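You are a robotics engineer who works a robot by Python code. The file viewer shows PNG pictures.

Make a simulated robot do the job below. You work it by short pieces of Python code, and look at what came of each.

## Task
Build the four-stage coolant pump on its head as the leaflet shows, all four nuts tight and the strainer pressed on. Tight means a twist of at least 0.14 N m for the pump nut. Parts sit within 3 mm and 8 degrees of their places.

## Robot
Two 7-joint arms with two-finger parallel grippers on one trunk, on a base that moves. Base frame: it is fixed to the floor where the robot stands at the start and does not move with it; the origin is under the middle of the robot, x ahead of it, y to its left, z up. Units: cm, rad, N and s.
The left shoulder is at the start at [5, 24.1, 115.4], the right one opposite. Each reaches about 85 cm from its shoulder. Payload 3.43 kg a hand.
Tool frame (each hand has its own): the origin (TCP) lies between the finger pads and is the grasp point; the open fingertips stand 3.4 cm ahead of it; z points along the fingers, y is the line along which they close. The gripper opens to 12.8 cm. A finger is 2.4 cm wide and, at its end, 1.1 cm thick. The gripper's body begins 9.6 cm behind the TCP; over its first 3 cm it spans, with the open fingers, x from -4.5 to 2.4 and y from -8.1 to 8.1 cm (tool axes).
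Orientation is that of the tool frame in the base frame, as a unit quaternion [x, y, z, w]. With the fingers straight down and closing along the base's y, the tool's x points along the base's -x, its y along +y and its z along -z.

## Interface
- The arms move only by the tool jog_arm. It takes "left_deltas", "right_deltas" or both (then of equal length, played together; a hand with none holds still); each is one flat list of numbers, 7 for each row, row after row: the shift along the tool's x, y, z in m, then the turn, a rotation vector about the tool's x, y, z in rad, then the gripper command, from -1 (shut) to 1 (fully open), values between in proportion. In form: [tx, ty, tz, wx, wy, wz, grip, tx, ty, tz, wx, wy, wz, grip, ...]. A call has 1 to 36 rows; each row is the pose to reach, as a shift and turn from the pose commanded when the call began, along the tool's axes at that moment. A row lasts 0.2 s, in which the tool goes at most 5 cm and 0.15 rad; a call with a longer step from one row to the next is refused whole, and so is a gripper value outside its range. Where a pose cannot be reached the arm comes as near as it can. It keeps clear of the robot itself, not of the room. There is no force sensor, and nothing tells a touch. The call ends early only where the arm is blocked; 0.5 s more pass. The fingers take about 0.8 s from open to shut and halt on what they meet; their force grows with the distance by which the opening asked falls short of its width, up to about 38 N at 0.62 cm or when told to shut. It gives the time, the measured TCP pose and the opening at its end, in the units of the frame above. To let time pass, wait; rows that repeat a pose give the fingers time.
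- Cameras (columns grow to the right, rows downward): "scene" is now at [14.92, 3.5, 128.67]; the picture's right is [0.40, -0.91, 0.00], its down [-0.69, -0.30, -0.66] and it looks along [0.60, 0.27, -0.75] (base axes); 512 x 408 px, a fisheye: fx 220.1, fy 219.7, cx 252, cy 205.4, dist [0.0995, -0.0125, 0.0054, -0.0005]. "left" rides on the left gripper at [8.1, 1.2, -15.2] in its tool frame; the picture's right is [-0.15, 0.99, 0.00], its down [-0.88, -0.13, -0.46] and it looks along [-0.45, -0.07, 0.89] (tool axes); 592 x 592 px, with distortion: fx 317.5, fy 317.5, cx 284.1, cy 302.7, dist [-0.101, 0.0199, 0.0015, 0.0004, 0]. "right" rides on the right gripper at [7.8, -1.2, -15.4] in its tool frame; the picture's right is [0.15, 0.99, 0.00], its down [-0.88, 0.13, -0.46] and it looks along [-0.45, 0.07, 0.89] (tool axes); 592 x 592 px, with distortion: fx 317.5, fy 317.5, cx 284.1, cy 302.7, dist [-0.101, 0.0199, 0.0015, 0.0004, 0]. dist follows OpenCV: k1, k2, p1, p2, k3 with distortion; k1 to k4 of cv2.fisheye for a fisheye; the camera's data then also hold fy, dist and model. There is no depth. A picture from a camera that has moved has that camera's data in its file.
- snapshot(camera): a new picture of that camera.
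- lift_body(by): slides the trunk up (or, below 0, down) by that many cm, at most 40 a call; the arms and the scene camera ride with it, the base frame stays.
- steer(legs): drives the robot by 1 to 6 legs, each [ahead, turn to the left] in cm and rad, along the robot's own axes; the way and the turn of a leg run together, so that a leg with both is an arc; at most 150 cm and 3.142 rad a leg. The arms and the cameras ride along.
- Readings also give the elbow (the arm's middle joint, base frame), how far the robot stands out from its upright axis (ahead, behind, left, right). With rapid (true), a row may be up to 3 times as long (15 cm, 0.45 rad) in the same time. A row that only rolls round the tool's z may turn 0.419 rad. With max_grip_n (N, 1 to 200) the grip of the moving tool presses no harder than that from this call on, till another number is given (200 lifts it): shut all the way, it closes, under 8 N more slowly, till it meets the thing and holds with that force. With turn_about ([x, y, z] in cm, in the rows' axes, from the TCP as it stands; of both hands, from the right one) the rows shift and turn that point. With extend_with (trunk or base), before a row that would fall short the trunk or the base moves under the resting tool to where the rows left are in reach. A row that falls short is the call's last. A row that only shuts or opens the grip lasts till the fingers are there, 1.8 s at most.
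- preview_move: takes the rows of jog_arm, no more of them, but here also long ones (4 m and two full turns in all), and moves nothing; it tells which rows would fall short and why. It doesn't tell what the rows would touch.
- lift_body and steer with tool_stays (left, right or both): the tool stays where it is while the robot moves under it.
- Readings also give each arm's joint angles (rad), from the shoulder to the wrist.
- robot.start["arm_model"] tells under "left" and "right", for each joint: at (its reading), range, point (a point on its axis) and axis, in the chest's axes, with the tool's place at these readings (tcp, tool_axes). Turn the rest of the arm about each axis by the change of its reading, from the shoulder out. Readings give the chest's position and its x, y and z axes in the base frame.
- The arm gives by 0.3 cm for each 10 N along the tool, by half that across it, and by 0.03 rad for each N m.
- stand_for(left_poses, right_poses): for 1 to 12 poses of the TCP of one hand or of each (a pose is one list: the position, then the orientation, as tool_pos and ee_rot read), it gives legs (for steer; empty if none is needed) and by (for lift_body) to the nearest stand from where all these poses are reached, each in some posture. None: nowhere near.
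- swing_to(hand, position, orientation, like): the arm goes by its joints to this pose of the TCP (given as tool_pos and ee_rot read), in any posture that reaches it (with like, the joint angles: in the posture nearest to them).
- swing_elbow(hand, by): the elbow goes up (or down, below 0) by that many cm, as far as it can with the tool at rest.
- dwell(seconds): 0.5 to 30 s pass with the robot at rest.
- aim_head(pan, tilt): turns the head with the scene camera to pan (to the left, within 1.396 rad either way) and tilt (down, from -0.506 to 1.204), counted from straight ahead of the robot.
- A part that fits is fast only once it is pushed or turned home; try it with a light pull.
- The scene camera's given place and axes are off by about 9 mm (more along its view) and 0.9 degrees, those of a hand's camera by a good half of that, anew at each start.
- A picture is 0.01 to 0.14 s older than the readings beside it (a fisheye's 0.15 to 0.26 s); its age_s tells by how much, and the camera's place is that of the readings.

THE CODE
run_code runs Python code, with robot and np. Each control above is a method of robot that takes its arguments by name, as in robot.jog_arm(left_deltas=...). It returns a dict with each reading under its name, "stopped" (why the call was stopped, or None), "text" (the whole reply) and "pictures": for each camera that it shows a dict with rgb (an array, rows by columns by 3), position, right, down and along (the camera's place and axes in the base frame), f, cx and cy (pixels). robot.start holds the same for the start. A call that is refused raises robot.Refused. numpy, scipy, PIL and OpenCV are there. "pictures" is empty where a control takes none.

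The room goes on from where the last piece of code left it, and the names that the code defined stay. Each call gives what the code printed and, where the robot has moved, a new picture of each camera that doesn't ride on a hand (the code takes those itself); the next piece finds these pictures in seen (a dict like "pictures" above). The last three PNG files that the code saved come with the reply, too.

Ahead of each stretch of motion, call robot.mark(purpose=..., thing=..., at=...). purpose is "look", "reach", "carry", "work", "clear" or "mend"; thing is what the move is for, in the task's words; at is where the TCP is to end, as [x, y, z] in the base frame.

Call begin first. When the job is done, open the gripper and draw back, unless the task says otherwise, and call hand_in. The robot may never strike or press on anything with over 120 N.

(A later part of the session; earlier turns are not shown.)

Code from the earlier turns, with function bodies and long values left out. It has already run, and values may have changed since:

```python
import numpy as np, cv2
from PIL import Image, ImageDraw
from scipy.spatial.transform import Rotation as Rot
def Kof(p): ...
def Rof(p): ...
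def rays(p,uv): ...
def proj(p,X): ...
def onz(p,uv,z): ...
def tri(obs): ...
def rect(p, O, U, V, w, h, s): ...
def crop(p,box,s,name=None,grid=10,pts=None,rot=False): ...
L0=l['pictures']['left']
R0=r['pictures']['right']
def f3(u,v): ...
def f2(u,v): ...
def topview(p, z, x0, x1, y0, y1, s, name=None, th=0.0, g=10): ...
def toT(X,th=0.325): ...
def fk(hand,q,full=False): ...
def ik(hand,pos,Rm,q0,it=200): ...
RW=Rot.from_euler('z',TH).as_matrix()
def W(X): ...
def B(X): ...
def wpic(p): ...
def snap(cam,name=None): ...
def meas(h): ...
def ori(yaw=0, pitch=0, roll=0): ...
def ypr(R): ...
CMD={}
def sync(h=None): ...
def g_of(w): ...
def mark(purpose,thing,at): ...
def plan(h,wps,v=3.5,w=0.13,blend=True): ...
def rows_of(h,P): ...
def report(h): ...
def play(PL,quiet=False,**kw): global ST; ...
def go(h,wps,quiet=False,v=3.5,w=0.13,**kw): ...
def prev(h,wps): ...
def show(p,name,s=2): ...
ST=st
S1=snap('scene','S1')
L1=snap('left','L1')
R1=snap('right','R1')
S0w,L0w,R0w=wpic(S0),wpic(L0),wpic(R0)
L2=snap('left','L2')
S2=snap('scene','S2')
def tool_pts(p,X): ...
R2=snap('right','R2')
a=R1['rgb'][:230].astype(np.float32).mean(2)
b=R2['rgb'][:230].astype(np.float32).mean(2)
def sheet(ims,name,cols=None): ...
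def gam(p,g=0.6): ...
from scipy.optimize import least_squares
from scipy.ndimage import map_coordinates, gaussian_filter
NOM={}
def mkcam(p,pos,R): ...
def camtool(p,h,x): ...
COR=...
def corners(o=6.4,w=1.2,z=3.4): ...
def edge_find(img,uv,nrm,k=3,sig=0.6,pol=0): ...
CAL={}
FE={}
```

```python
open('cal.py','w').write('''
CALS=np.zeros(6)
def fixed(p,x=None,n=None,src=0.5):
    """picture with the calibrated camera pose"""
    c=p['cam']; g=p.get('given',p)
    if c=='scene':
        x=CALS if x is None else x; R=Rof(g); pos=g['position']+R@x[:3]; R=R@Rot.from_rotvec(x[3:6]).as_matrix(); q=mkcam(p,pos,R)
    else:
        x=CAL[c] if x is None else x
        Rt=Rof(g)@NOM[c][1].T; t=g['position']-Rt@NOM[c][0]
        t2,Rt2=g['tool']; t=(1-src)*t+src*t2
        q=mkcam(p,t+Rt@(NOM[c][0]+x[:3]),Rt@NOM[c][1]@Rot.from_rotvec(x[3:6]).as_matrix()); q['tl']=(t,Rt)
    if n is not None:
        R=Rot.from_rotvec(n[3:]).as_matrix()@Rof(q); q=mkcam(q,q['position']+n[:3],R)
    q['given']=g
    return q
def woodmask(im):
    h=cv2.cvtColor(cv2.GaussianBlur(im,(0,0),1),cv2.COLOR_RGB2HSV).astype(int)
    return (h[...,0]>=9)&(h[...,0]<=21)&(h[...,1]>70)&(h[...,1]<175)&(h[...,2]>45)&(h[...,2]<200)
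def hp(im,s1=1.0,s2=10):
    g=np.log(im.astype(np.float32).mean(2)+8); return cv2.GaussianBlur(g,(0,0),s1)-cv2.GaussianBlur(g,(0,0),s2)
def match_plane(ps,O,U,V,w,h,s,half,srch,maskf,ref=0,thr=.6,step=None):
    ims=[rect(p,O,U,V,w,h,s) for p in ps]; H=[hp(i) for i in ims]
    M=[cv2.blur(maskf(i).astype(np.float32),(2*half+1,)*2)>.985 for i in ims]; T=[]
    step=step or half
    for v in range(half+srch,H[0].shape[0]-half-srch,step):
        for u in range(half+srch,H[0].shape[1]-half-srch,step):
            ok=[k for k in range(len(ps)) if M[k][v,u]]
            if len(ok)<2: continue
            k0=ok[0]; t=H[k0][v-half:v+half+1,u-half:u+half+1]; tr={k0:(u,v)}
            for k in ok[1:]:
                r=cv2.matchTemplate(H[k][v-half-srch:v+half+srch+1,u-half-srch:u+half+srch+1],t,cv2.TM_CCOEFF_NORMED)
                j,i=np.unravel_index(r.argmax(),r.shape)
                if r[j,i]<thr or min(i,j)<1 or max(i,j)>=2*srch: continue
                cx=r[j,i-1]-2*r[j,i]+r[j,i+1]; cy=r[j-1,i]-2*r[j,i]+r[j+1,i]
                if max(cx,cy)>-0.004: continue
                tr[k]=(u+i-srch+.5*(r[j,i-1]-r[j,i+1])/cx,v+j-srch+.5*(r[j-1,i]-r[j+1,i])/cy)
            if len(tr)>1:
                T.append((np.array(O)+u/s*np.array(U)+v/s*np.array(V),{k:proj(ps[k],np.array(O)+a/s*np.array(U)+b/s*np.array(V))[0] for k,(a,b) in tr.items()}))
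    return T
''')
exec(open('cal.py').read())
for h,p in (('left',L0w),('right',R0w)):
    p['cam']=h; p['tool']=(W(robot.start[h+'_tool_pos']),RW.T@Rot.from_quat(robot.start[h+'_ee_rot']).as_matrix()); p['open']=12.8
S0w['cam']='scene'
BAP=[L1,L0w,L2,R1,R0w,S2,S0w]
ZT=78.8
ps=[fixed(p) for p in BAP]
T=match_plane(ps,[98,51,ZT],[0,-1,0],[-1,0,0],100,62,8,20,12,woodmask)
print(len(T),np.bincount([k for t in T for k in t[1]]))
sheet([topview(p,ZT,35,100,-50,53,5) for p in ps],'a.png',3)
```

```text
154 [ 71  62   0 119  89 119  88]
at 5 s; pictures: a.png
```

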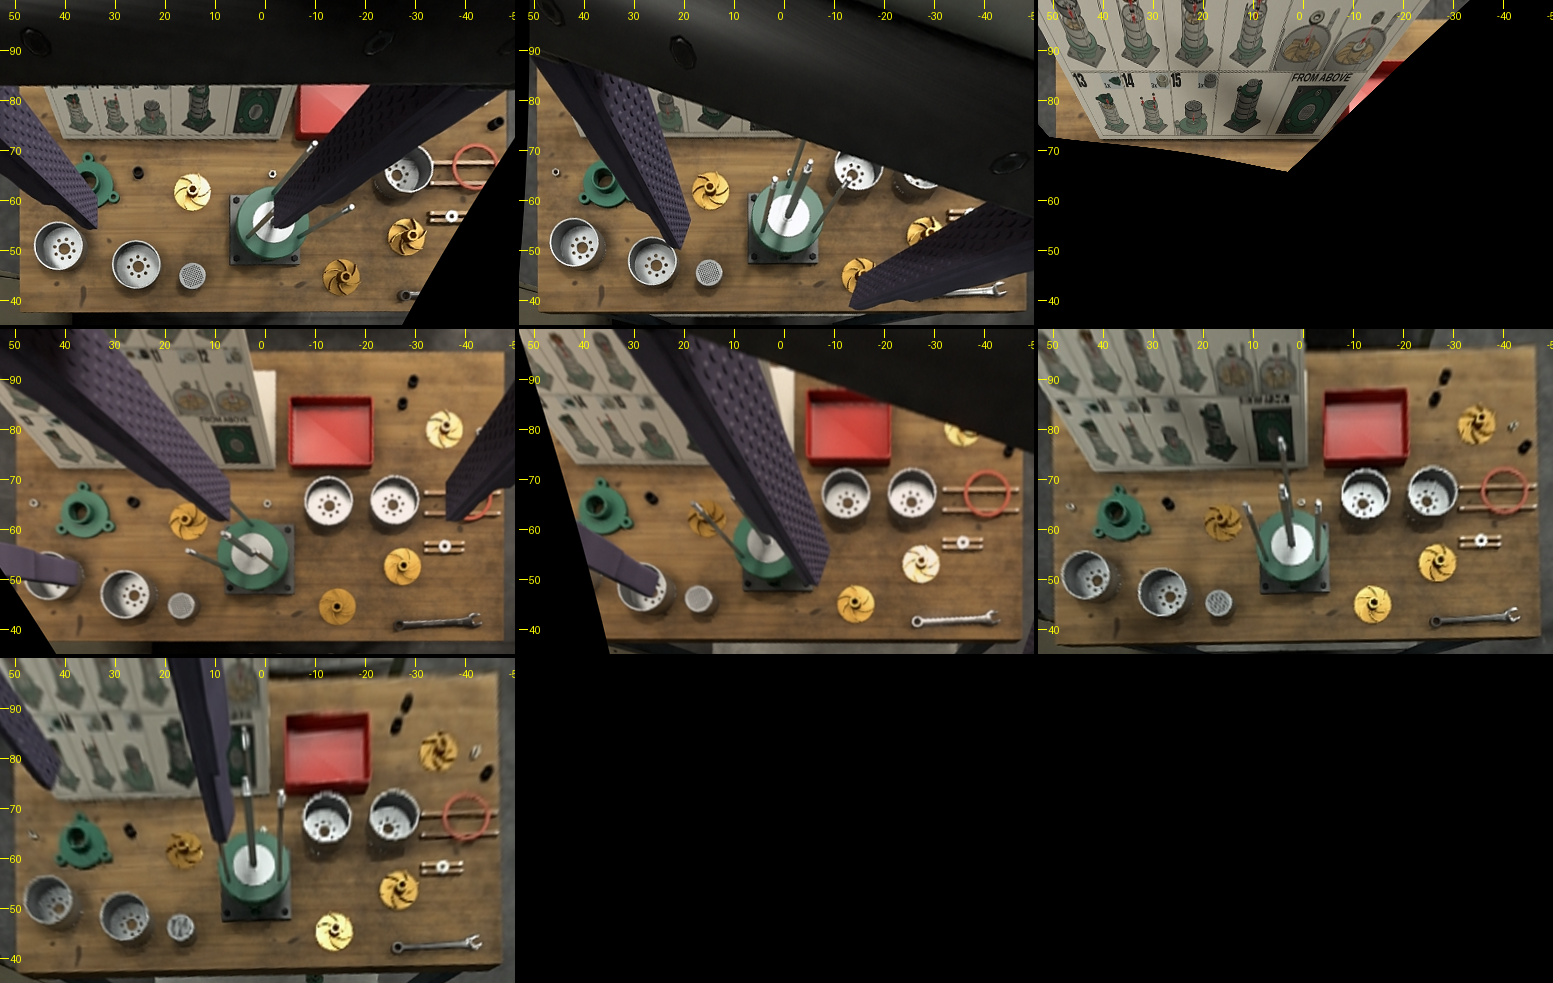

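```python
open('ba.py','w').write('''
def leafmask(im):
    h=cv2.cvtColor(cv2.GaussianBlur(im,(0,0),3),cv2.COLOR_RGB2HSV).astype(int)
    purple=(h[...,0]>112)&(h[...,0]<175)&(h[...,1]>12)
    return (~purple)&(h[...,2]>28)
def leafplane(lp):
    O=np.array([80+lp[0],21.,92]); n=Rot.from_euler('yz',[lp[1],lp[2]]).apply([-0.849,0,0.529]); return O,n
def run_ba(BAP,T,TL,x0=None,extra=None,verbose=True):
    n=len(BAP)
    def pack(T):
        ti=np.array([i for i,t in enumerate(T) for k in t[1]]); ki=np.array([k for t in T for k in t[1]]); uv=np.array([t[1][k] for t in T for k in t[1]])
        d=np.zeros((len(ki),3))
        for k in set(ki): d[ki==k]=rays(BAP[k],uv[ki==k])@Rof(BAP[k])
        return ti,ki,d
    PT=pack(T); PL=pack(TL) if TL else None
    fs=np.array([p['f'] for p in BAP])
    def cams(x):
        c={'left':x[0:6],'right':x[6:12],'scene':x[12:18]}
        return [fixed(p,c[p['cam']],x[26+6*k:32+6*k]) for k,p in enumerate(BAP)]
    def pres(P,C,O,nn):
        ti,ki,d=P; Rs=np.array([Rof(c) for c in C]); Os=np.array([c['position'] for c in C])
        D=np.einsum('nij,nj->ni',Rs[ki],d); o=Os[ki]; s=((O-o)@nn)/(D@nn); X=o+D*s[:,None]
        w=fs[ki]/s*np.sqrt(np.abs(D@nn)); m=np.stack([np.bincount(ti,X[:,j]*w*w) for j in range(3)],1)/np.bincount(ti,w*w)[:,None]
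        e=(X-m[ti])*w[:,None]; a=np.cross(nn,[0,1,0]); a/=np.linalg.norm(a)
        return np.c_[e@a,e[:,1]].ravel()/.35
    def f(x,parts=False):
        C=cams(x); r=[pres(PT,C,np.array([0,0,x[18]]),np.array([0,0,1.]))]
        r.append(pres(PL,C,*leafplane(x[19:22])) if PL else np.zeros(1))
        for h,xx in(('left',x[0:6]),('right',x[6:12])):
            EX,EU,EN=FE[h]; X=EX.copy(); X[:,0]*=x[22]/1.2; X[:,1]+=np.sign(X[:,1])*(x[23]+x[24]*(X[:,2]-3.4)); X[:,2]+=x[25]
            r.append(((proj(camtool({'left':L1,'right':R1}[h],h,xx),X)-EU)*EN).sum(1)/1.0)
        r=[np.sign(a)*np.sqrt(2*np.log1p(a*a/2)) for a in r]
        if extra: r.append(extra(x,C))
        pr=np.r_[x[0:3]/.6,x[3:6]/.009,x[6:9]/.6,x[9:12]/.009,x[12:15]/1.,x[15:18]/.016,(x[22]-1.2)/.05,x[23]/.2,x[24]/.01,x[25]/.05,x[19:22]/10,(x[26:].reshape(-1,6)/[.08,.08,.08,.0012,.0012,.0012]).ravel()]
        return r if parts else np.concatenate(r+[pr])
    x=np.r_[CAL['left'],CAL['right'],CALS,ZT,0,0,0,1.17,0,0,0,np.zeros(6*n)]
    if x0 is not None: x[:min(len(x0),len(x))]=x0[:len(x)]
    r=least_squares(f,x,x_scale='jac',max_nfev=40); x=r.x
    sd=np.sqrt(np.diag(np.linalg.inv(r.jac.T@r.jac)))
    if verbose:
        for nm,i in(('left',0),('right',6),('scene',12)): print(nm,x[i:i+3],np.degrees(x[i+3:i+6]),'sd',sd[i:i+3],np.degrees(sd[i+3:i+6]))
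        print('ZT',x[18],sd[18],'leaf',x[19:22],'finger',x[22:26],sd[22:26]); print([round(float(np.median(abs(a))),2) for a in f(x,True)])
        N=x[26:].reshape(-1,6).copy(); N[:,3:]*=57.3; print(N)
    return x,cams(x)
def setcal(x):
    global CALS,ZT
    CAL['left']=x[0:6].copy(); CAL['right']=x[6:12].copy(); CALS=x[12:18].copy(); ZT=x[18]
def match_leaf(C,lp,srch=14,order=None):
    O,n=leafplane(lp); V=np.cross([0,1,0],n); V/=np.linalg.norm(V); V*=-np.sign(V[2]); U=np.cross(n,V); U*=-np.sign(U[1])
    order=order or list(range(len(C)))
    T=match_plane([C[k] for k in order],O-U*21.5-V*15,U,V,43,30.5,10,20,srch,leafmask,thr=.7)
    return [(X,{order[k]:v for k,v in d.items()}) for X,d in T]
''')
exec(open('ba.py').read())
x,C=run_ba(BAP,T,None)
for it in range(2):
    setcal(x)
    T=match_plane(C,[98,51,ZT],[0,-1,0],[-1,0,0],100,62,8,20,12 if it==0 else 5,woodmask)
    TL=match_leaf(C,x[19:22],14 if it==0 else 6,[2,0,1,3,4,5,6])
    print(len(T),np.bincount([k for t in T for k in t[1]]),len(TL),np.bincount([k for t in TL for k in t[1]]))
    x,C=run_ba(BAP,T,TL,x)
setcal(x); XBA=x
sheet([topview(p,ZT,35,100,-50,53,5) for p in C],'a.png',3)
```

```text
left [-1.132 -0.683  0.106] [ 0.296 -0.006 -0.253] sd [0.105 0.032 0.258] [0.118 0.087 0.058]
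right [-0.287  0.522  0.235] [-0.154 -0.083 -0.711] sd [0.112 0.03  0.259] [0.112 0.077 0.063]
scene [ 0.997 -0.171 -0.86 ] [0.126 0.202 1.001] sd [0.098 0.129 0.27 ] [0.097 0.094 0.076]
ZT 80.40171847578846 0.27708405667090713 leaf [-0. -0. -0.] finger [ 1.2    0.207  0.    -0.002] [0.017 0.092 0.002 0.05 ]
[0.21, 0.0, 0.12, 0.13]
[[-0.007  0.004  0.071  0.005 -0.021 -0.009]
 [ 0.053 -0.015 -0.057 -0.007  0.012 -0.019]
 [-0.    -0.    -0.    -0.    -0.     0.   ]
 [-0.011  0.03  -0.014 -0.002  0.006  0.006]
 [-0.032 -0.01  -0.002 -0.069  0.033  0.04 ]
 [ 0.026 -0.006 -0.007  0.004  0.021 -0.021]
 [-0.029 -0.003  0.009 -0.002 -0.022  0.016]]
133 [ 64  53   0 111  75 113 104] 155 [ 23   0 152  12  55 110 114]
left [-1.283 -0.7    0.388] [ 0.43   0.001 -0.275] sd [0.052 0.025 0.128] [0.107 0.07  0.049]
right [-0.441  0.51   0.525] [-0.061 -0.006 -0.749] sd [0.053 0.025 0.13 ] [0.106 0.068 0.058]
scene [ 1.02  -0.05  -0.602] [0.09  0.155 0.977] sd [0.092 0.097 0.148] [0.092 0.08  0.07 ]
ZT 80.14240686931007 0.14296796963680616 leaf [-2.383 -0.033 -0.004] finger [1.18  0.103 0.002 0.006] [0.009 0.046 0.002 0.049]
[0.22, 0.17, 0.12, 0.13]
[[-0.024  0.03   0.072  0.012 -0.016  0.022]
 [ 0.037  0.019 -0.042 -0.004  0.001 -0.008]
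 [ 0.039 -0.05   0.01   0.01   0.02  -0.034]
 [-0.016  0.01  -0.046  0.013  0.015 -0.013]
 [-0.035 -0.001  0.004 -0.084  0.03   0.069]
 [ 0.019  0.011 -0.01  -0.007  0.017 -0.006]
 [-0.021 -0.019  0.011  0.01  -0.017  0.002]]
149 [ 59  54   0 113  73 122 102] 189 [ 52   6 184  49  68 135 122]
left [-1.285 -0.704  0.421] [ 0.401  0.014 -0.27 ] sd [0.05  0.024 0.126] [0.101 0.068 0.048]
right [-0.442  0.505  0.562] [-0.099  0.004 -0.759] sd [0.052 0.025 0.128] [0.101 0.067 0.058]
scene [ 1.06  -0.049 -0.552] [0.098 0.122 1.003] sd [0.09  0.095 0.146] [0.09  0.078 0.07 ]
ZT 80.08292433534857 0.14024859074534954 leaf [-2.321 -0.033 -0.001] finger [1.178 0.092 0.002 0.005] [0.009 0.046 0.002 0.049]
[0.21, 0.12, 0.12, 0.13]
[[-0.018  0.045  0.088 -0.007 -0.019  0.005]
 [ 0.029  0.016 -0.047  0.011 -0.007 -0.005]
 [ 0.039 -0.057  0.015  0.016  0.025 -0.018]
 [-0.014  0.006 -0.06   0.01   0.005  0.003]
 [-0.034 -0.001  0.003 -0.079  0.037  0.054]
 [ 0.021  0.006 -0.01  -0.001  0.016 -0.002]
 [-0.023 -0.015  0.011  0.006 -0.016 -0.002]]
at 5 s; pictures: a.png
```

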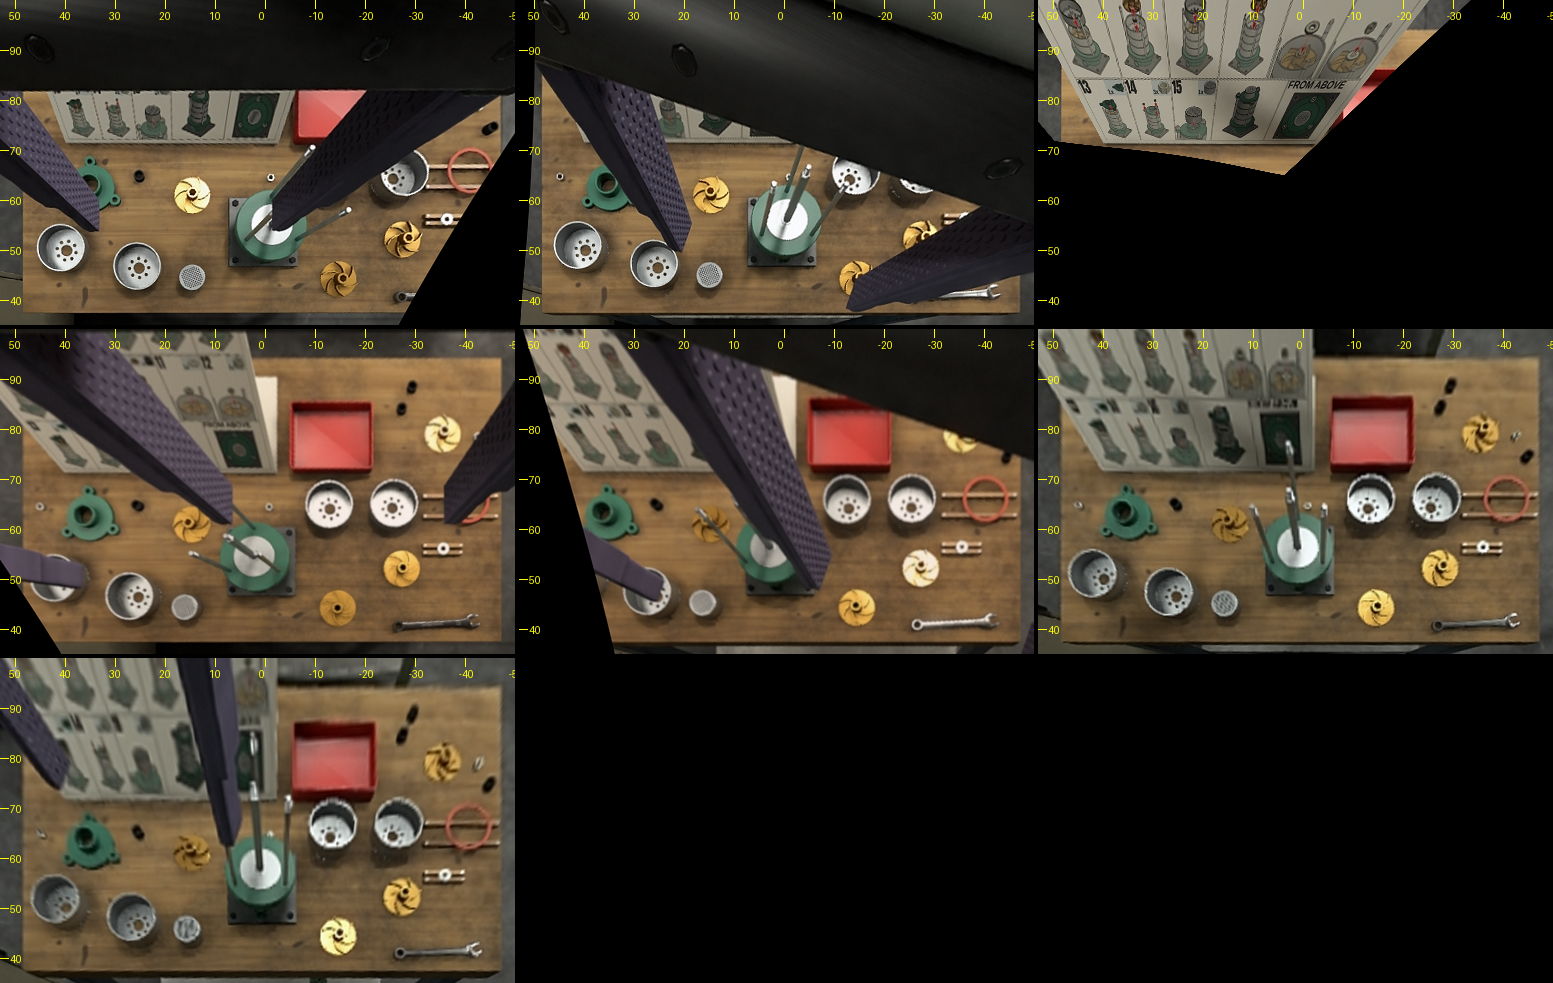

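```python
cL1,cL0,cL2,cR1,cR0,cS2,cS0=C
def circ(c,r,a=None,n=72):
    a=np.linspace(0,2*np.pi,n,endpoint=False) if a is None else np.radians(a)
    return np.array(c,float)+r*np.c_[np.cos(a),np.sin(a),0*a]
def fitcirc(ps,c,r,free='xyzr',k=2.5,pol=0,arcs=None,it=3,mn=8,ret=False):
    x=np.r_[c,r].astype(float); idx=['xyzr'.index(a) for a in free]
    for _ in range(it):
        E=[]
        for j,p in enumerate(ps):
            a=np.arange(0,360,4.) if not arcs or arcs[j] is None else np.concatenate([np.arange(u,v,3.) for u,v in arcs[j]])
            uv=proj(p,circ(x[:3],x[3],a)); t=proj(p,circ(x[:3],x[3],a+.5))-uv; t/=np.linalg.norm(t,axis=1,keepdims=True); n=np.c_[-t[:,1],t[:,0]]
            n*=np.sign(((proj(p,circ(x[:3],x[3]+.02,a))-uv)*n).sum(1))[:,None]
            e,m=edge_find(p['rgb'],uv,n,k,pol=pol); ok=m>max(mn,0.25*np.percentile(m,80)); E.append((a[ok],e[ok],n[ok]))
        def f(y):
            z=x.copy(); z[idx]=y
            return np.concatenate([((proj(p,circ(z[:3],z[3],a))-e)*n).sum(1) for p,(a,e,n) in zip(ps,E)])
        s=least_squares(f,x[idx],loss='cauchy',f_scale=.3); x[idx]=s.x; k=max(1.5,k*.7)
    if not ret: print('  circ',x,'med res',round(float(np.median(abs(s.fun))),2),len(s.fun))
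    return x
def view(p,X,rad,s=8,pts=None,g=None,grid=10):
    uv=proj(p,X)[0]; k=p['f']/np.linalg.norm(np.array(X)-p['position'])*rad
    s=max(1,int(round(s*40/k))) if s>0 else -s
    return crop(gam(p,g) if g else p,(uv[0]-k,uv[1]-k,uv[0]+k,uv[1]+k),s,grid=grid,pts=None if pts is None else proj(p,np.vstack(pts)))
sheet([view(p,[54,.5,92],11,9) for p in (cL0,cL1,cR1,cS2)],'a.png',2)
```

```text
at 5 s; pictures: a.png
```

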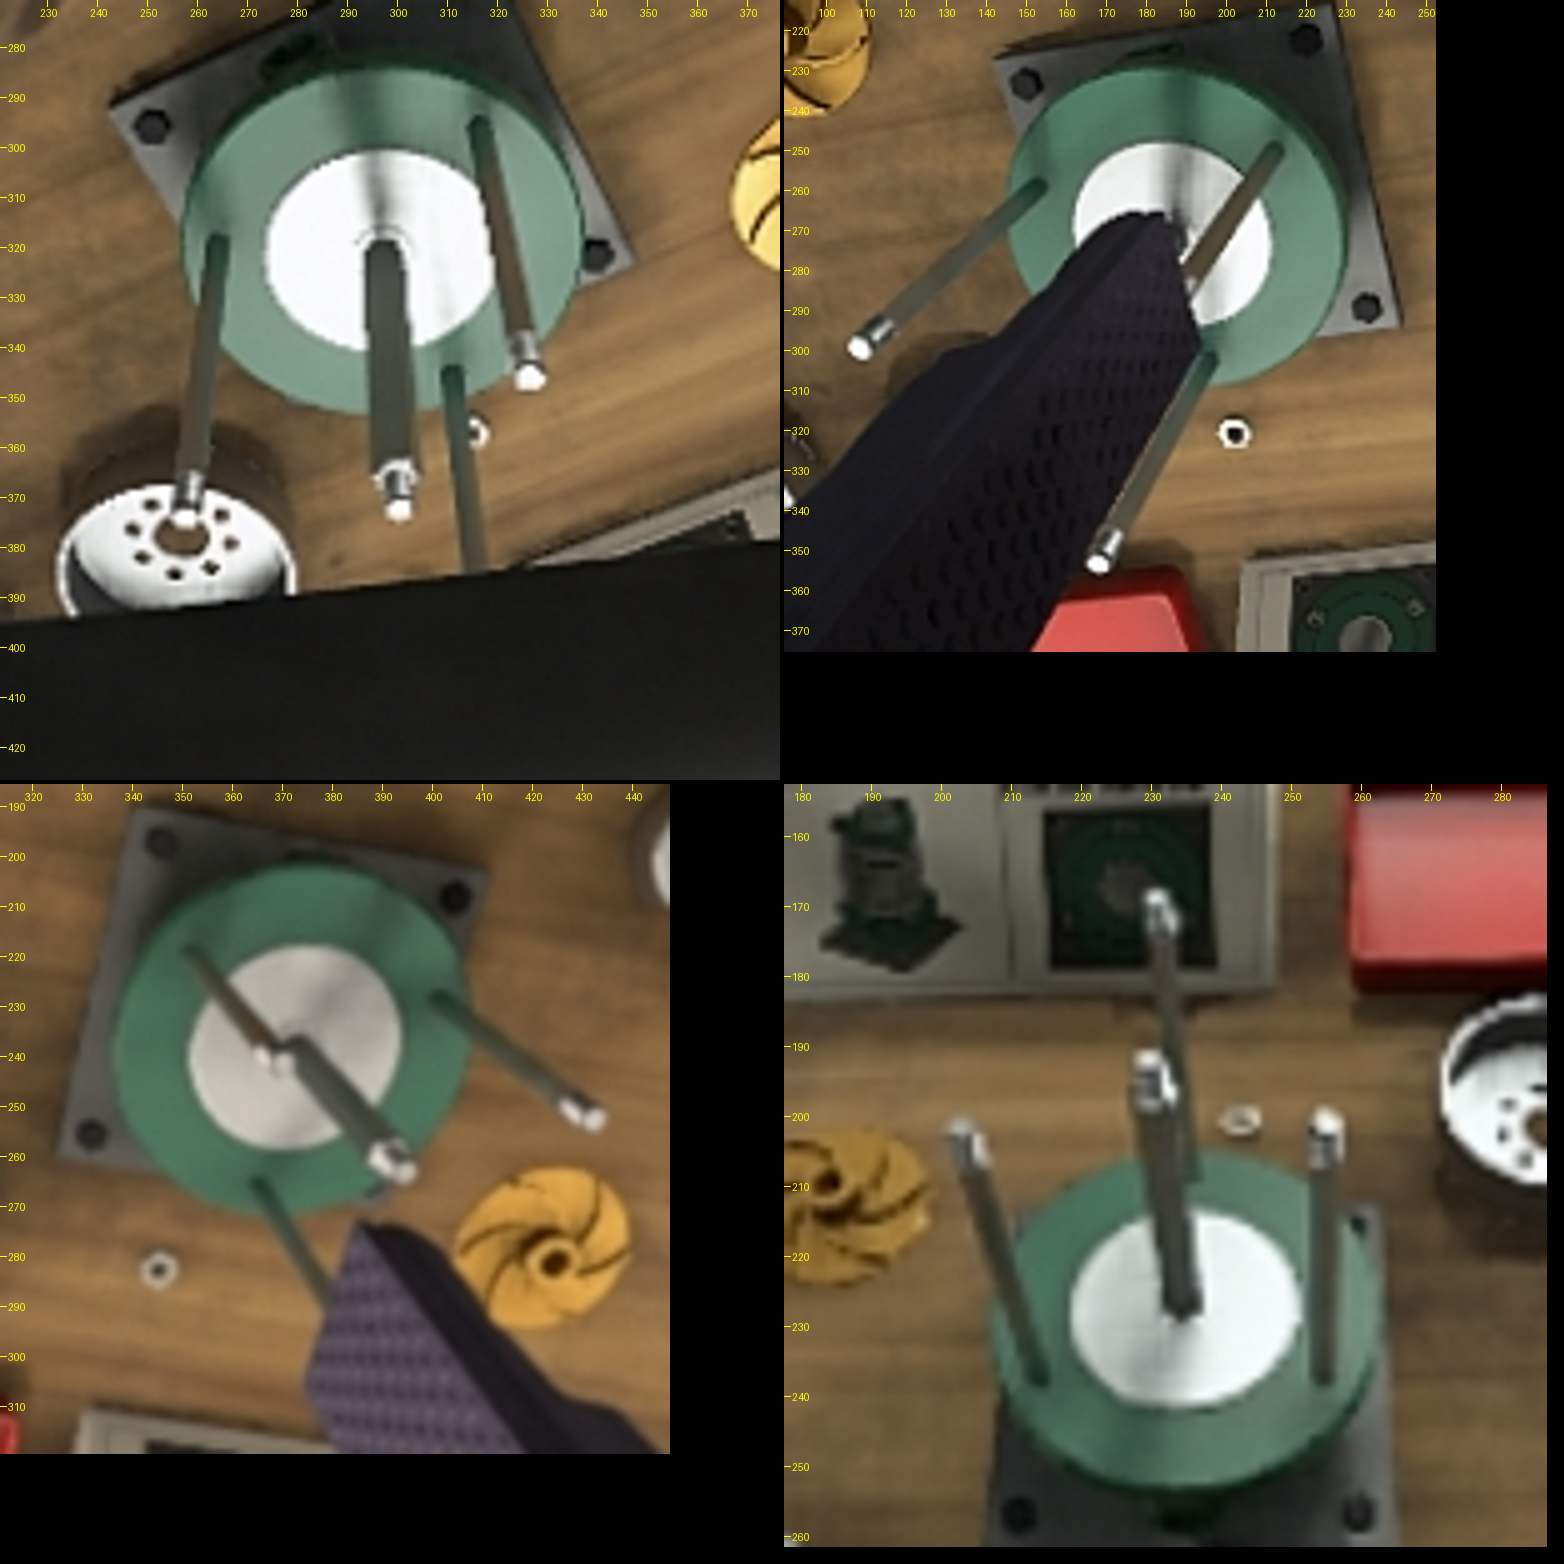

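```python
print('shaft',tri([(cL0,(300.2,372.1)),(cR1,(394.5,263)),(cS2,(229.3,191.7))]))
print('hex top',tri([(cL0,(299.7,366)),(cR1,(391,259.5))]))
print('rodR',tri([(cL0,(257.5,374)),(cL1,(108.4,299.5)),(cR1,(369.5,241.2)),(cS2,(254.8,200))]))
print('rodL',tri([(cL0,(326.5,345.9)),(cR1,(432.2,252.5)),(cS2,(202.7,201.5))]))
print('rodF',tri([(cL1,(168,353.3)),(cS2,(230.5,168.6))]))
print('rodR foot',tri([(cL0,(264,319.3)),(cL1,(152.7,259.2)),(cR1,(351.5,219))]))
print('rodL foot',tri([(cL0,(316.2,295.6)),(cL1,(212.2,250.1)),(cR1,(401,228.3))]))
print('rodF foot',tri([(cL0,(310.7,345.3)),(cL1,(195.7,302.4)),(cR1,(365,265.7))]))
X,_=tri([(cL0,(297,320.5)),(cR1,(372.5,238)),(cS2,(234.8,227.3))]); print(X)
SP=fitcirc([cL0,cL1,cR1,cS2],X,3.6,pol=-1)
HD=fitcirc([cL0,cL1,cR1,cS2],X-[0,0,.3],6.4,k=2)
cas={}
for nm,c0,ps in (('A',[47.5,24.3],[cL1,cL0,cR1,cS2]),('B',[50.8,39],[cL1,cL0,cS2]),('C',[63.5,-12.5],[cR1,cR0,cS2]),('D',[63.5,-25.3],[cR1,cR0,cS2])):
    h=fitcirc(ps,c0+[ZT+.3],1.05,k=4,it=5,pol=1)
    rim=fitcirc(ps,[h[0],h[1],ZT+3.4],4.45,k=4,it=5,pol=-1); cas[nm]=(h,rim)
RG=fitcirc([cR0,cS2,cL1],[65.5,-41,81],4.3,k=4,it=5)
sheet([view(p,[54,.5,84],8,7,[circ(SP[:3],SP[3]),circ(HD[:3],HD[3])]) for p in (cL1,)]+[view(p,cas[n][0][:3],7,7,[circ(a[:3],a[3]) for a in cas[n]]) for p,n in ((cL1,'A'),(cL0,'B'),(cR1,'C'),(cR0,'D'))]+[view(cR0,RG[:3],9,7,[circ(RG[:3],RG[3])])],'a.png',3)
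```

```text
shaft (array([53.42 ,  0.671, 97.711]), [0.05, 0.03, 0.07])
hex top (array([53.448,  0.576, 96.317]), [0.05, 0.05])
rodR (array([50.881, -3.853, 98.358]), [0.05, 0.03, 0.09, 0.13])
rodL (array([50.871,  5.153, 98.32 ]), [0.03, 0.03, 0.05])
rodF (array([58.599,  0.699, 98.439]), [0.03, 0.03])
rodR foot (array([50.806, -3.861, 85.072]), [0.03, 0.02, 0.06])
rodL foot (array([50.836,  5.152, 84.958]), [0.01, 0.01, 0.01])
rodF foot (array([58.602,  0.654, 85.102]), [0.01, 0.02, 0.02])
[53.417  0.648 85.021]
  circ [53.473  0.65  85.185  3.666] med res 0.15 315
  circ [53.494  0.614 84.946  6.279] med res 0.23 325
  circ [47.007 25.057 80.352  1.62 ] med res 0.6 246
  circ [46.439 25.202 82.902  4.491] med res 0.19 356
  circ [50.369 39.103 80.575  1.556] med res 0.67 193
  circ [49.929 39.624 82.852  4.491] med res 0.12 268
  circ [ 63.986 -12.91   80.299   1.043] med res 0.09 270
  circ [ 64.009 -12.923  82.861   4.572] med res 0.11 270
  circ [ 64.205 -25.364  80.268   1.017] med res 0.08 270
  circ [ 64.214 -25.35   82.86    4.574] med res 0.12 270
  circ [ 65.078 -39.736  81.062   4.12 ] med res 0.39 253
at 5 s; pictures: a.png
```

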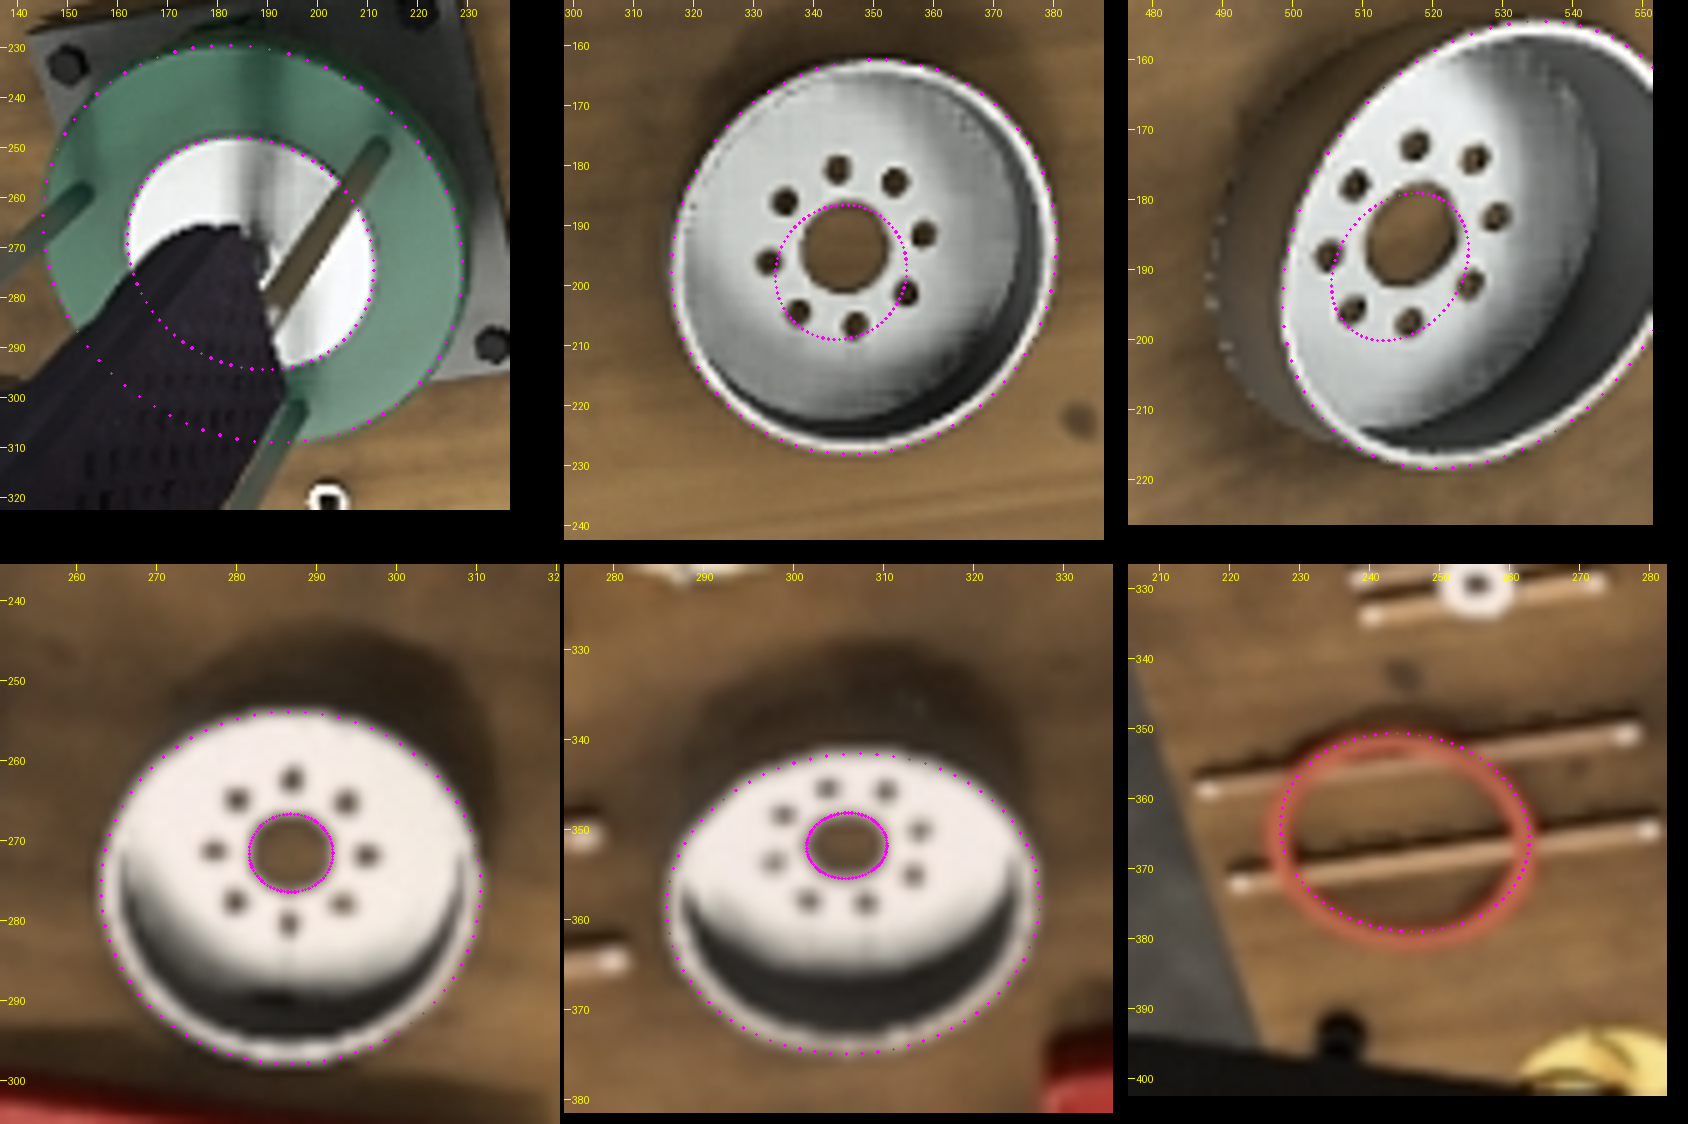

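```python
AX=np.array([53.43,0.65]); RODS=np.array([[50.85,-3.86],[50.85,5.15],[58.6,0.67]])
def qnow(h): return np.array(ST[h+'_joint angles'])
def check(h,P,step=2):
    q=qnow(h); ch=W(ST['chest position']); worst=0
    Rc=RW.T@np.array(ST['chest axes']).T
    for p,R,g in P[::step]+[P[-1]]:
        q,e,er=ik(h,Rc.T@(p-ch),Rc.T@R,q,60); worst=max(worst,e+er*20)
    print(h,'rows',len(P),'worst',round(worst,2),'q',q)
PLn={'right':plan('right',[dict(p=[65.1,-39.7,91],R=ori(-90),g=g_of(11))]),'left':plan('left',[dict(p=[46.45,25.2,92],R=ori(0),g=g_of(11.5),n=12)])}
for h in PLn: check(h,PLn[h])
print(robot.preview_move(right_deltas=rows_of('right',PLn['right']))['text'])
mark('reach','seal ring',[65.1,-39.7,91])
play(PLn)
R3=snap('right','R3'); L3=snap('left','L3')
show(R3,'r.png'); show(L3,'l.png')
```

```text
right rows 13 worst 0.0 q [ 1.812  0.964 -1.952  1.455 -1.412  1.409 -1.119]
left rows 12 worst 0.0 q [ 1.661  1.251 -1.657  2.323 -1.55   1.551 -2.071]
every row is in reach
right t 9.0 at [ 65.307 -39.8    91.   ] ypr [-89.85    0.027   0.16 ] err [ 0.207 -0.1    0.   ] rot err [-0.027 -0.16   0.15 ] open 10.99 q [1.929, 0.925, -2.14, 1.443, -1.321, 1.326, -1.143]
left t 9.0 at [46.567 25.38  92.04 ] ypr [-0.02  0.32 -0.17] err [0.117 0.18  0.04 ] rot err [-0.17  -0.32  -0.021] open 11.48 q [1.613, 1.255, -1.604, 2.321, -1.559, 1.56, -2.075]
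at 9 s; pictures: scene, r.png, l.png
```

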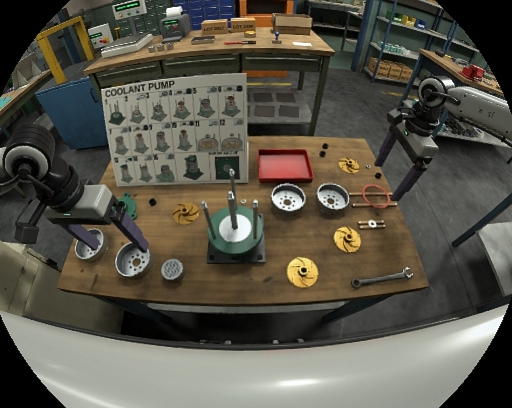

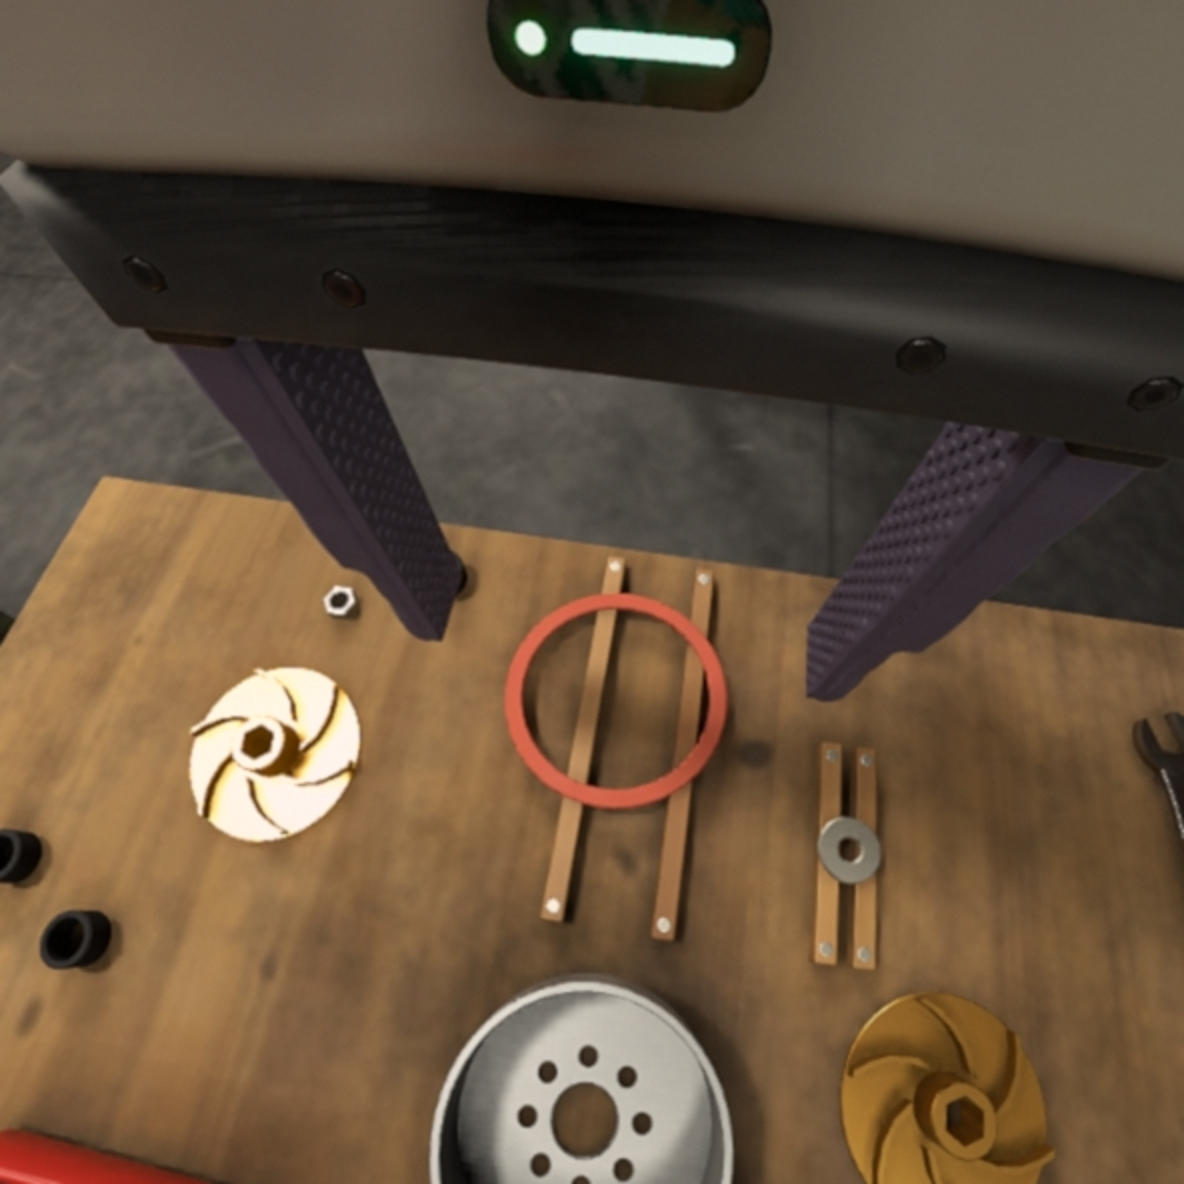

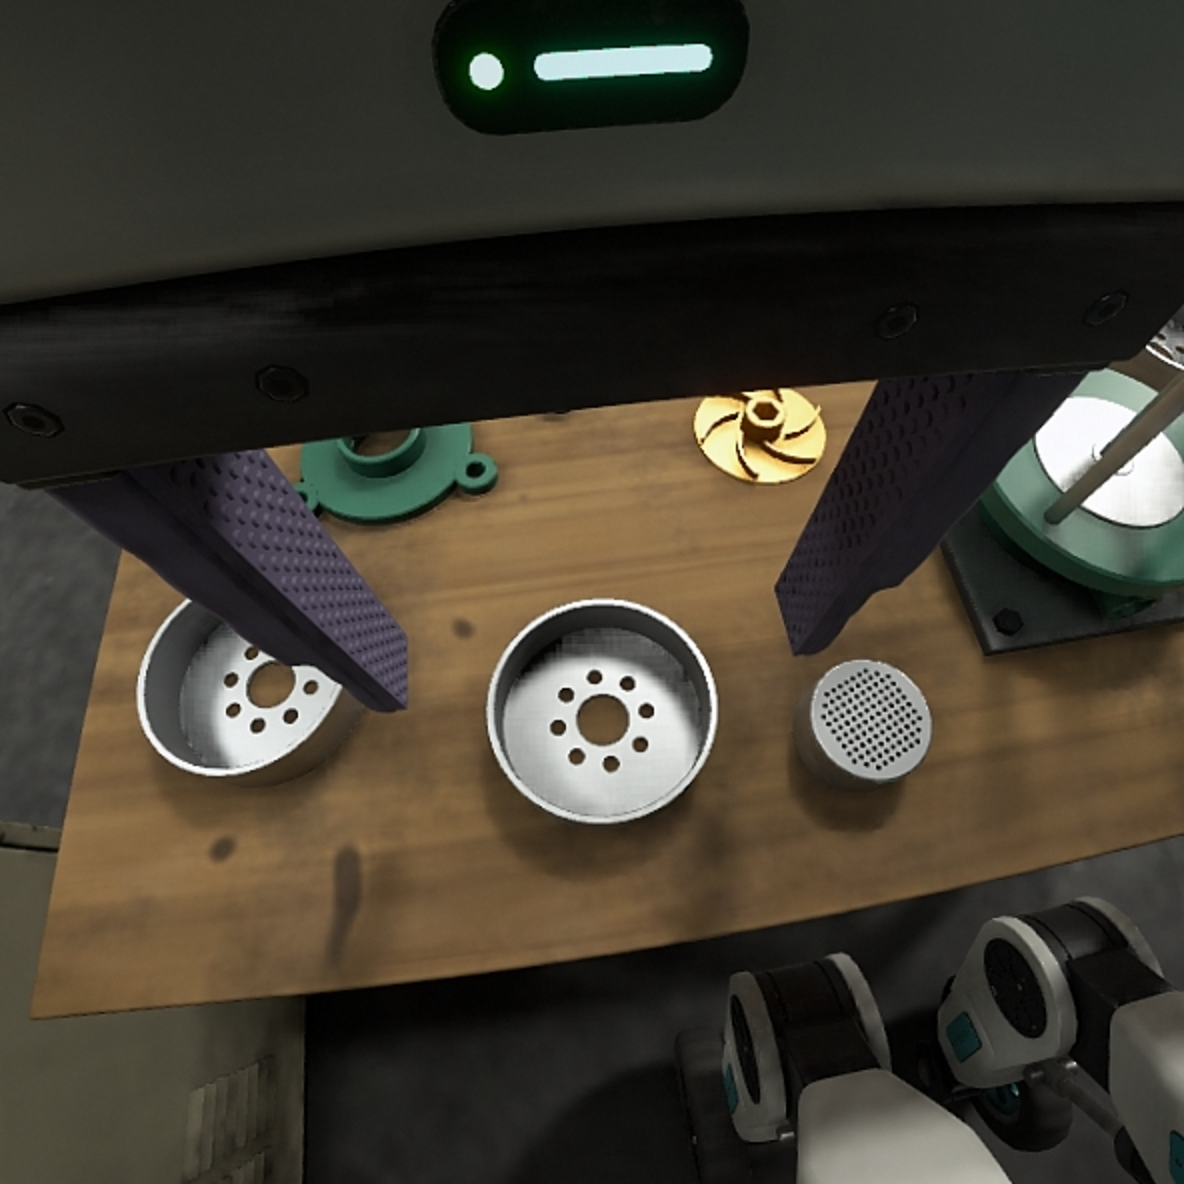

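```python
def rematch(C,x):
    T=match_plane(C,[98,51,ZT],[0,-1,0],[-1,0,0],100,62,8,20,5,woodmask,thr=.65)
    return T
BAP=[L3,R3,L1,L0w,L2,R1,R0w,S2,S0w]
x=np.r_[XBA[:26],np.zeros(12),XBA[26:]]
C=[fixed(p,None,x[26+6*k:32+6*k]) for k,p in enumerate(BAP)]
T=rematch(C,x); TL=[(X,{k+2:v for k,v in d.items()}) for X,d in TL]
print(len(T),np.bincount([k for t in T for k in t[1]]))
x,C=run_ba(BAP,T,TL,x); setcal(x); XBA=x
cL3,cR3,cL1,cL0,cL2,cR1,cR0,cS2,cS0=C
def redp(p):
    q=dict(p); a=p['rgb'].astype(np.float32); q['rgb']=np.clip((a[...,0]-a[...,1]*1.1)*2,0,255); return q
ro=fitcirc([redp(p) for p in (cR3,cR0,cS2,cL1)],[65.1,-39.7,81],4.4,k=4,pol=-1,it=5)
ri=fitcirc([redp(p) for p in (cR3,cR0,cS2,cL1)],ro[:3],3.8,k=3,pol=1,it=5)
sheet([view(cR3,ro[:3],6,10,[circ(ro[:3],ro[3]),circ(ri[:3],ri[3])]),view(cR3,[56,-35.6,81],5,10)],'a.png')
```

```text
128 [19 29 55 48  0 95 60 98 84]
left [-1.285 -0.697  0.432] [ 0.391 -0.007 -0.275] sd [0.046 0.022 0.1  ] [0.085 0.062 0.046]
right [-0.441  0.522  0.569] [-0.102 -0.05  -0.779] sd [0.048 0.022 0.1  ] [0.079 0.06  0.052]
scene [ 1.042 -0.01  -0.532] [0.119 0.161 0.994] sd [0.087 0.093 0.117] [0.079 0.074 0.066]
ZT 79.99506713720942 0.11146023902040186 leaf [-2.225 -0.033 -0.002] finger [1.178 0.089 0.002 0.007] [0.007 0.036 0.002 0.049]
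[0.23, 0.12, 0.13, 0.14]
[[-0.003 -0.003  0.074 -0.026 -0.009 -0.013]
 [-0.032  0.    -0.015  0.017  0.073  0.031]
 [-0.003  0.051  0.063 -0.002 -0.02   0.003]
 [ 0.044  0.013 -0.067  0.014 -0.004  0.007]
 [ 0.065 -0.051 -0.03   0.004  0.027 -0.007]
 [-0.022  0.01  -0.054  0.013 -0.009 -0.004]
 [-0.046 -0.01   0.03  -0.07   0.031  0.05 ]
 [ 0.027 -0.001 -0.009  0.002  0.014 -0.002]
 [-0.029 -0.009  0.009  0.002 -0.014 -0.003]]
  circ [ 65.56  -40.066  80.788   4.532] med res 0.21 343
  circ [ 65.544 -39.99   80.998   3.76 ] med res 0.39 348
at 9 s; pictures: a.png
```

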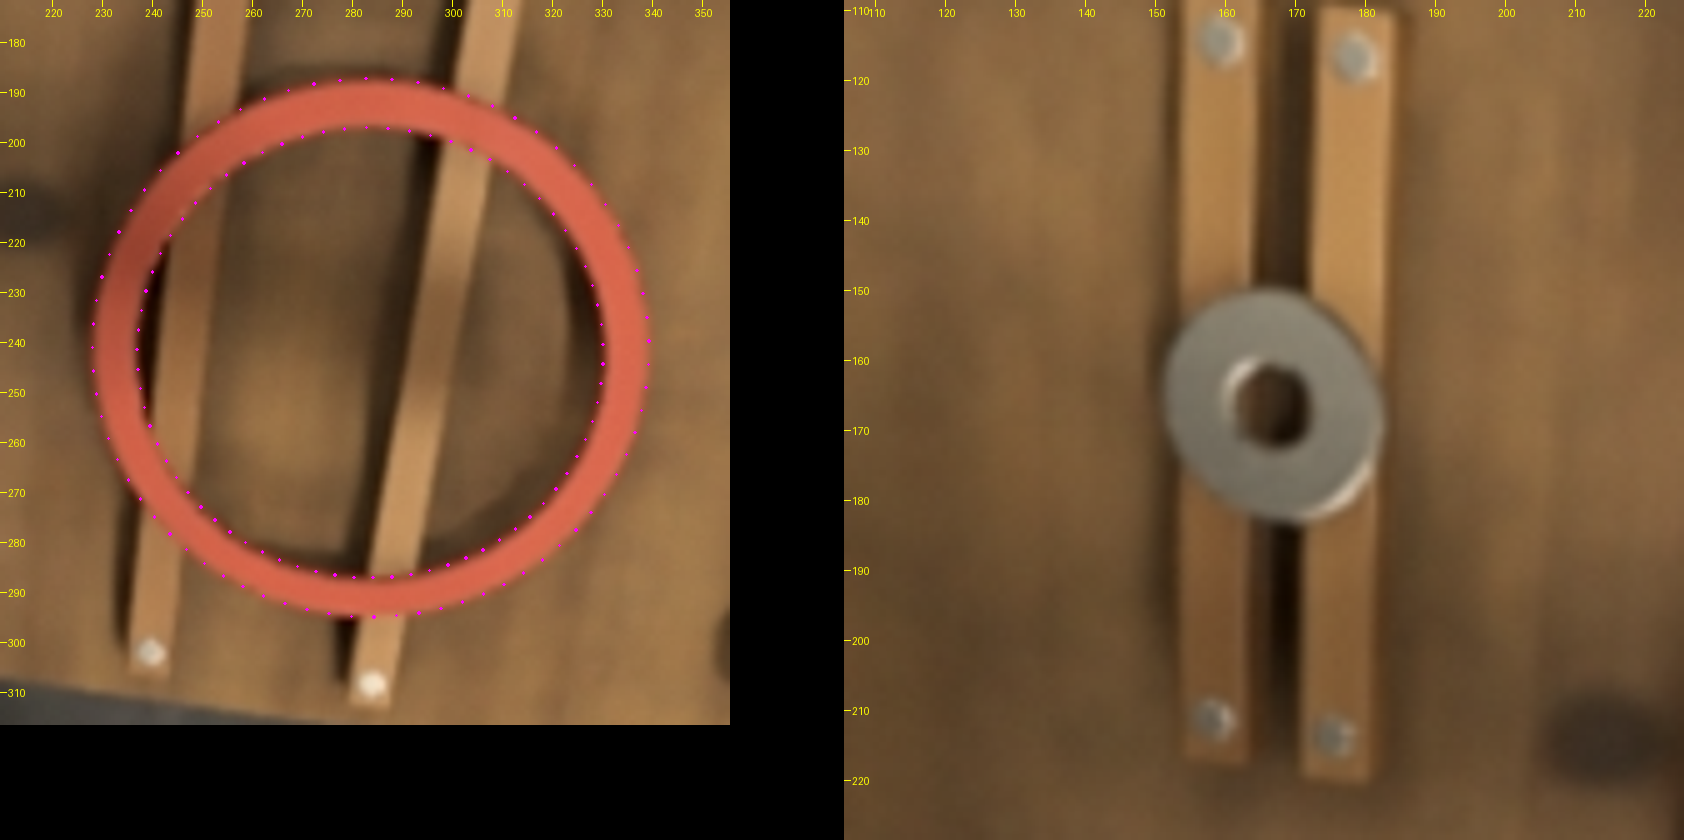

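```python
def look(h,name=None,resync=True):
    p=fixed(snap(h,name))
    if resync: CMD[h]=(p['tl'][0].copy(),p['tl'][1].copy())
    return p
p=look('right')
c=fitcirc([redp(p)],[65.55,-40.05,80.85],4.5,'xyr',pol=-1)
print(CMD['right'][0])
tp=np.array([c[0],c[1]-0.35,80.45+3.4])
mark('reach','seal ring',tp)
go('right',[dict(p=tp+[0,0,1.5],R=ori(-90),g=g_of(10.2)),dict(p=tp,n=2)])
p=look('right','R4',False); show(p,'r.png')
c=fitcirc([redp(p)],[65.55,-40.05,80.85],4.5,'xyr',pol=-1); c=fitcirc([redp(p)],[65.55,-40.05,80.85],4.5,'xyz',pol=-1); print(p['tl'][0])
pl=look('left','L4',False)
S=fixed(snap('scene')); view(S,[65.5,-40,83],10,10).save('a.png')
```

```text
circ [ 65.618 -40.058  80.85    4.517] med res 0.07 90
[ 65.297 -39.887  91.017]
right t 10.3 at [ 65.506 -40.238  83.81 ] ypr [-89.943  -0.093  -0.067] err [-0.112  0.171 -0.04 ] rot err [0.093 0.067 0.057] open 10.21 q [1.799, 0.887, -2.194, 1.386, -1.326, 1.168, -1.168]
  circ [ 65.596 -40.095  80.85    4.511] med res 0.1 90
  circ [ 65.594 -40.078  80.893   4.5  ] med res 0.1 90
[ 65.56  -40.25   83.816]
at 10 s; pictures: scene, r.png, a.png
```

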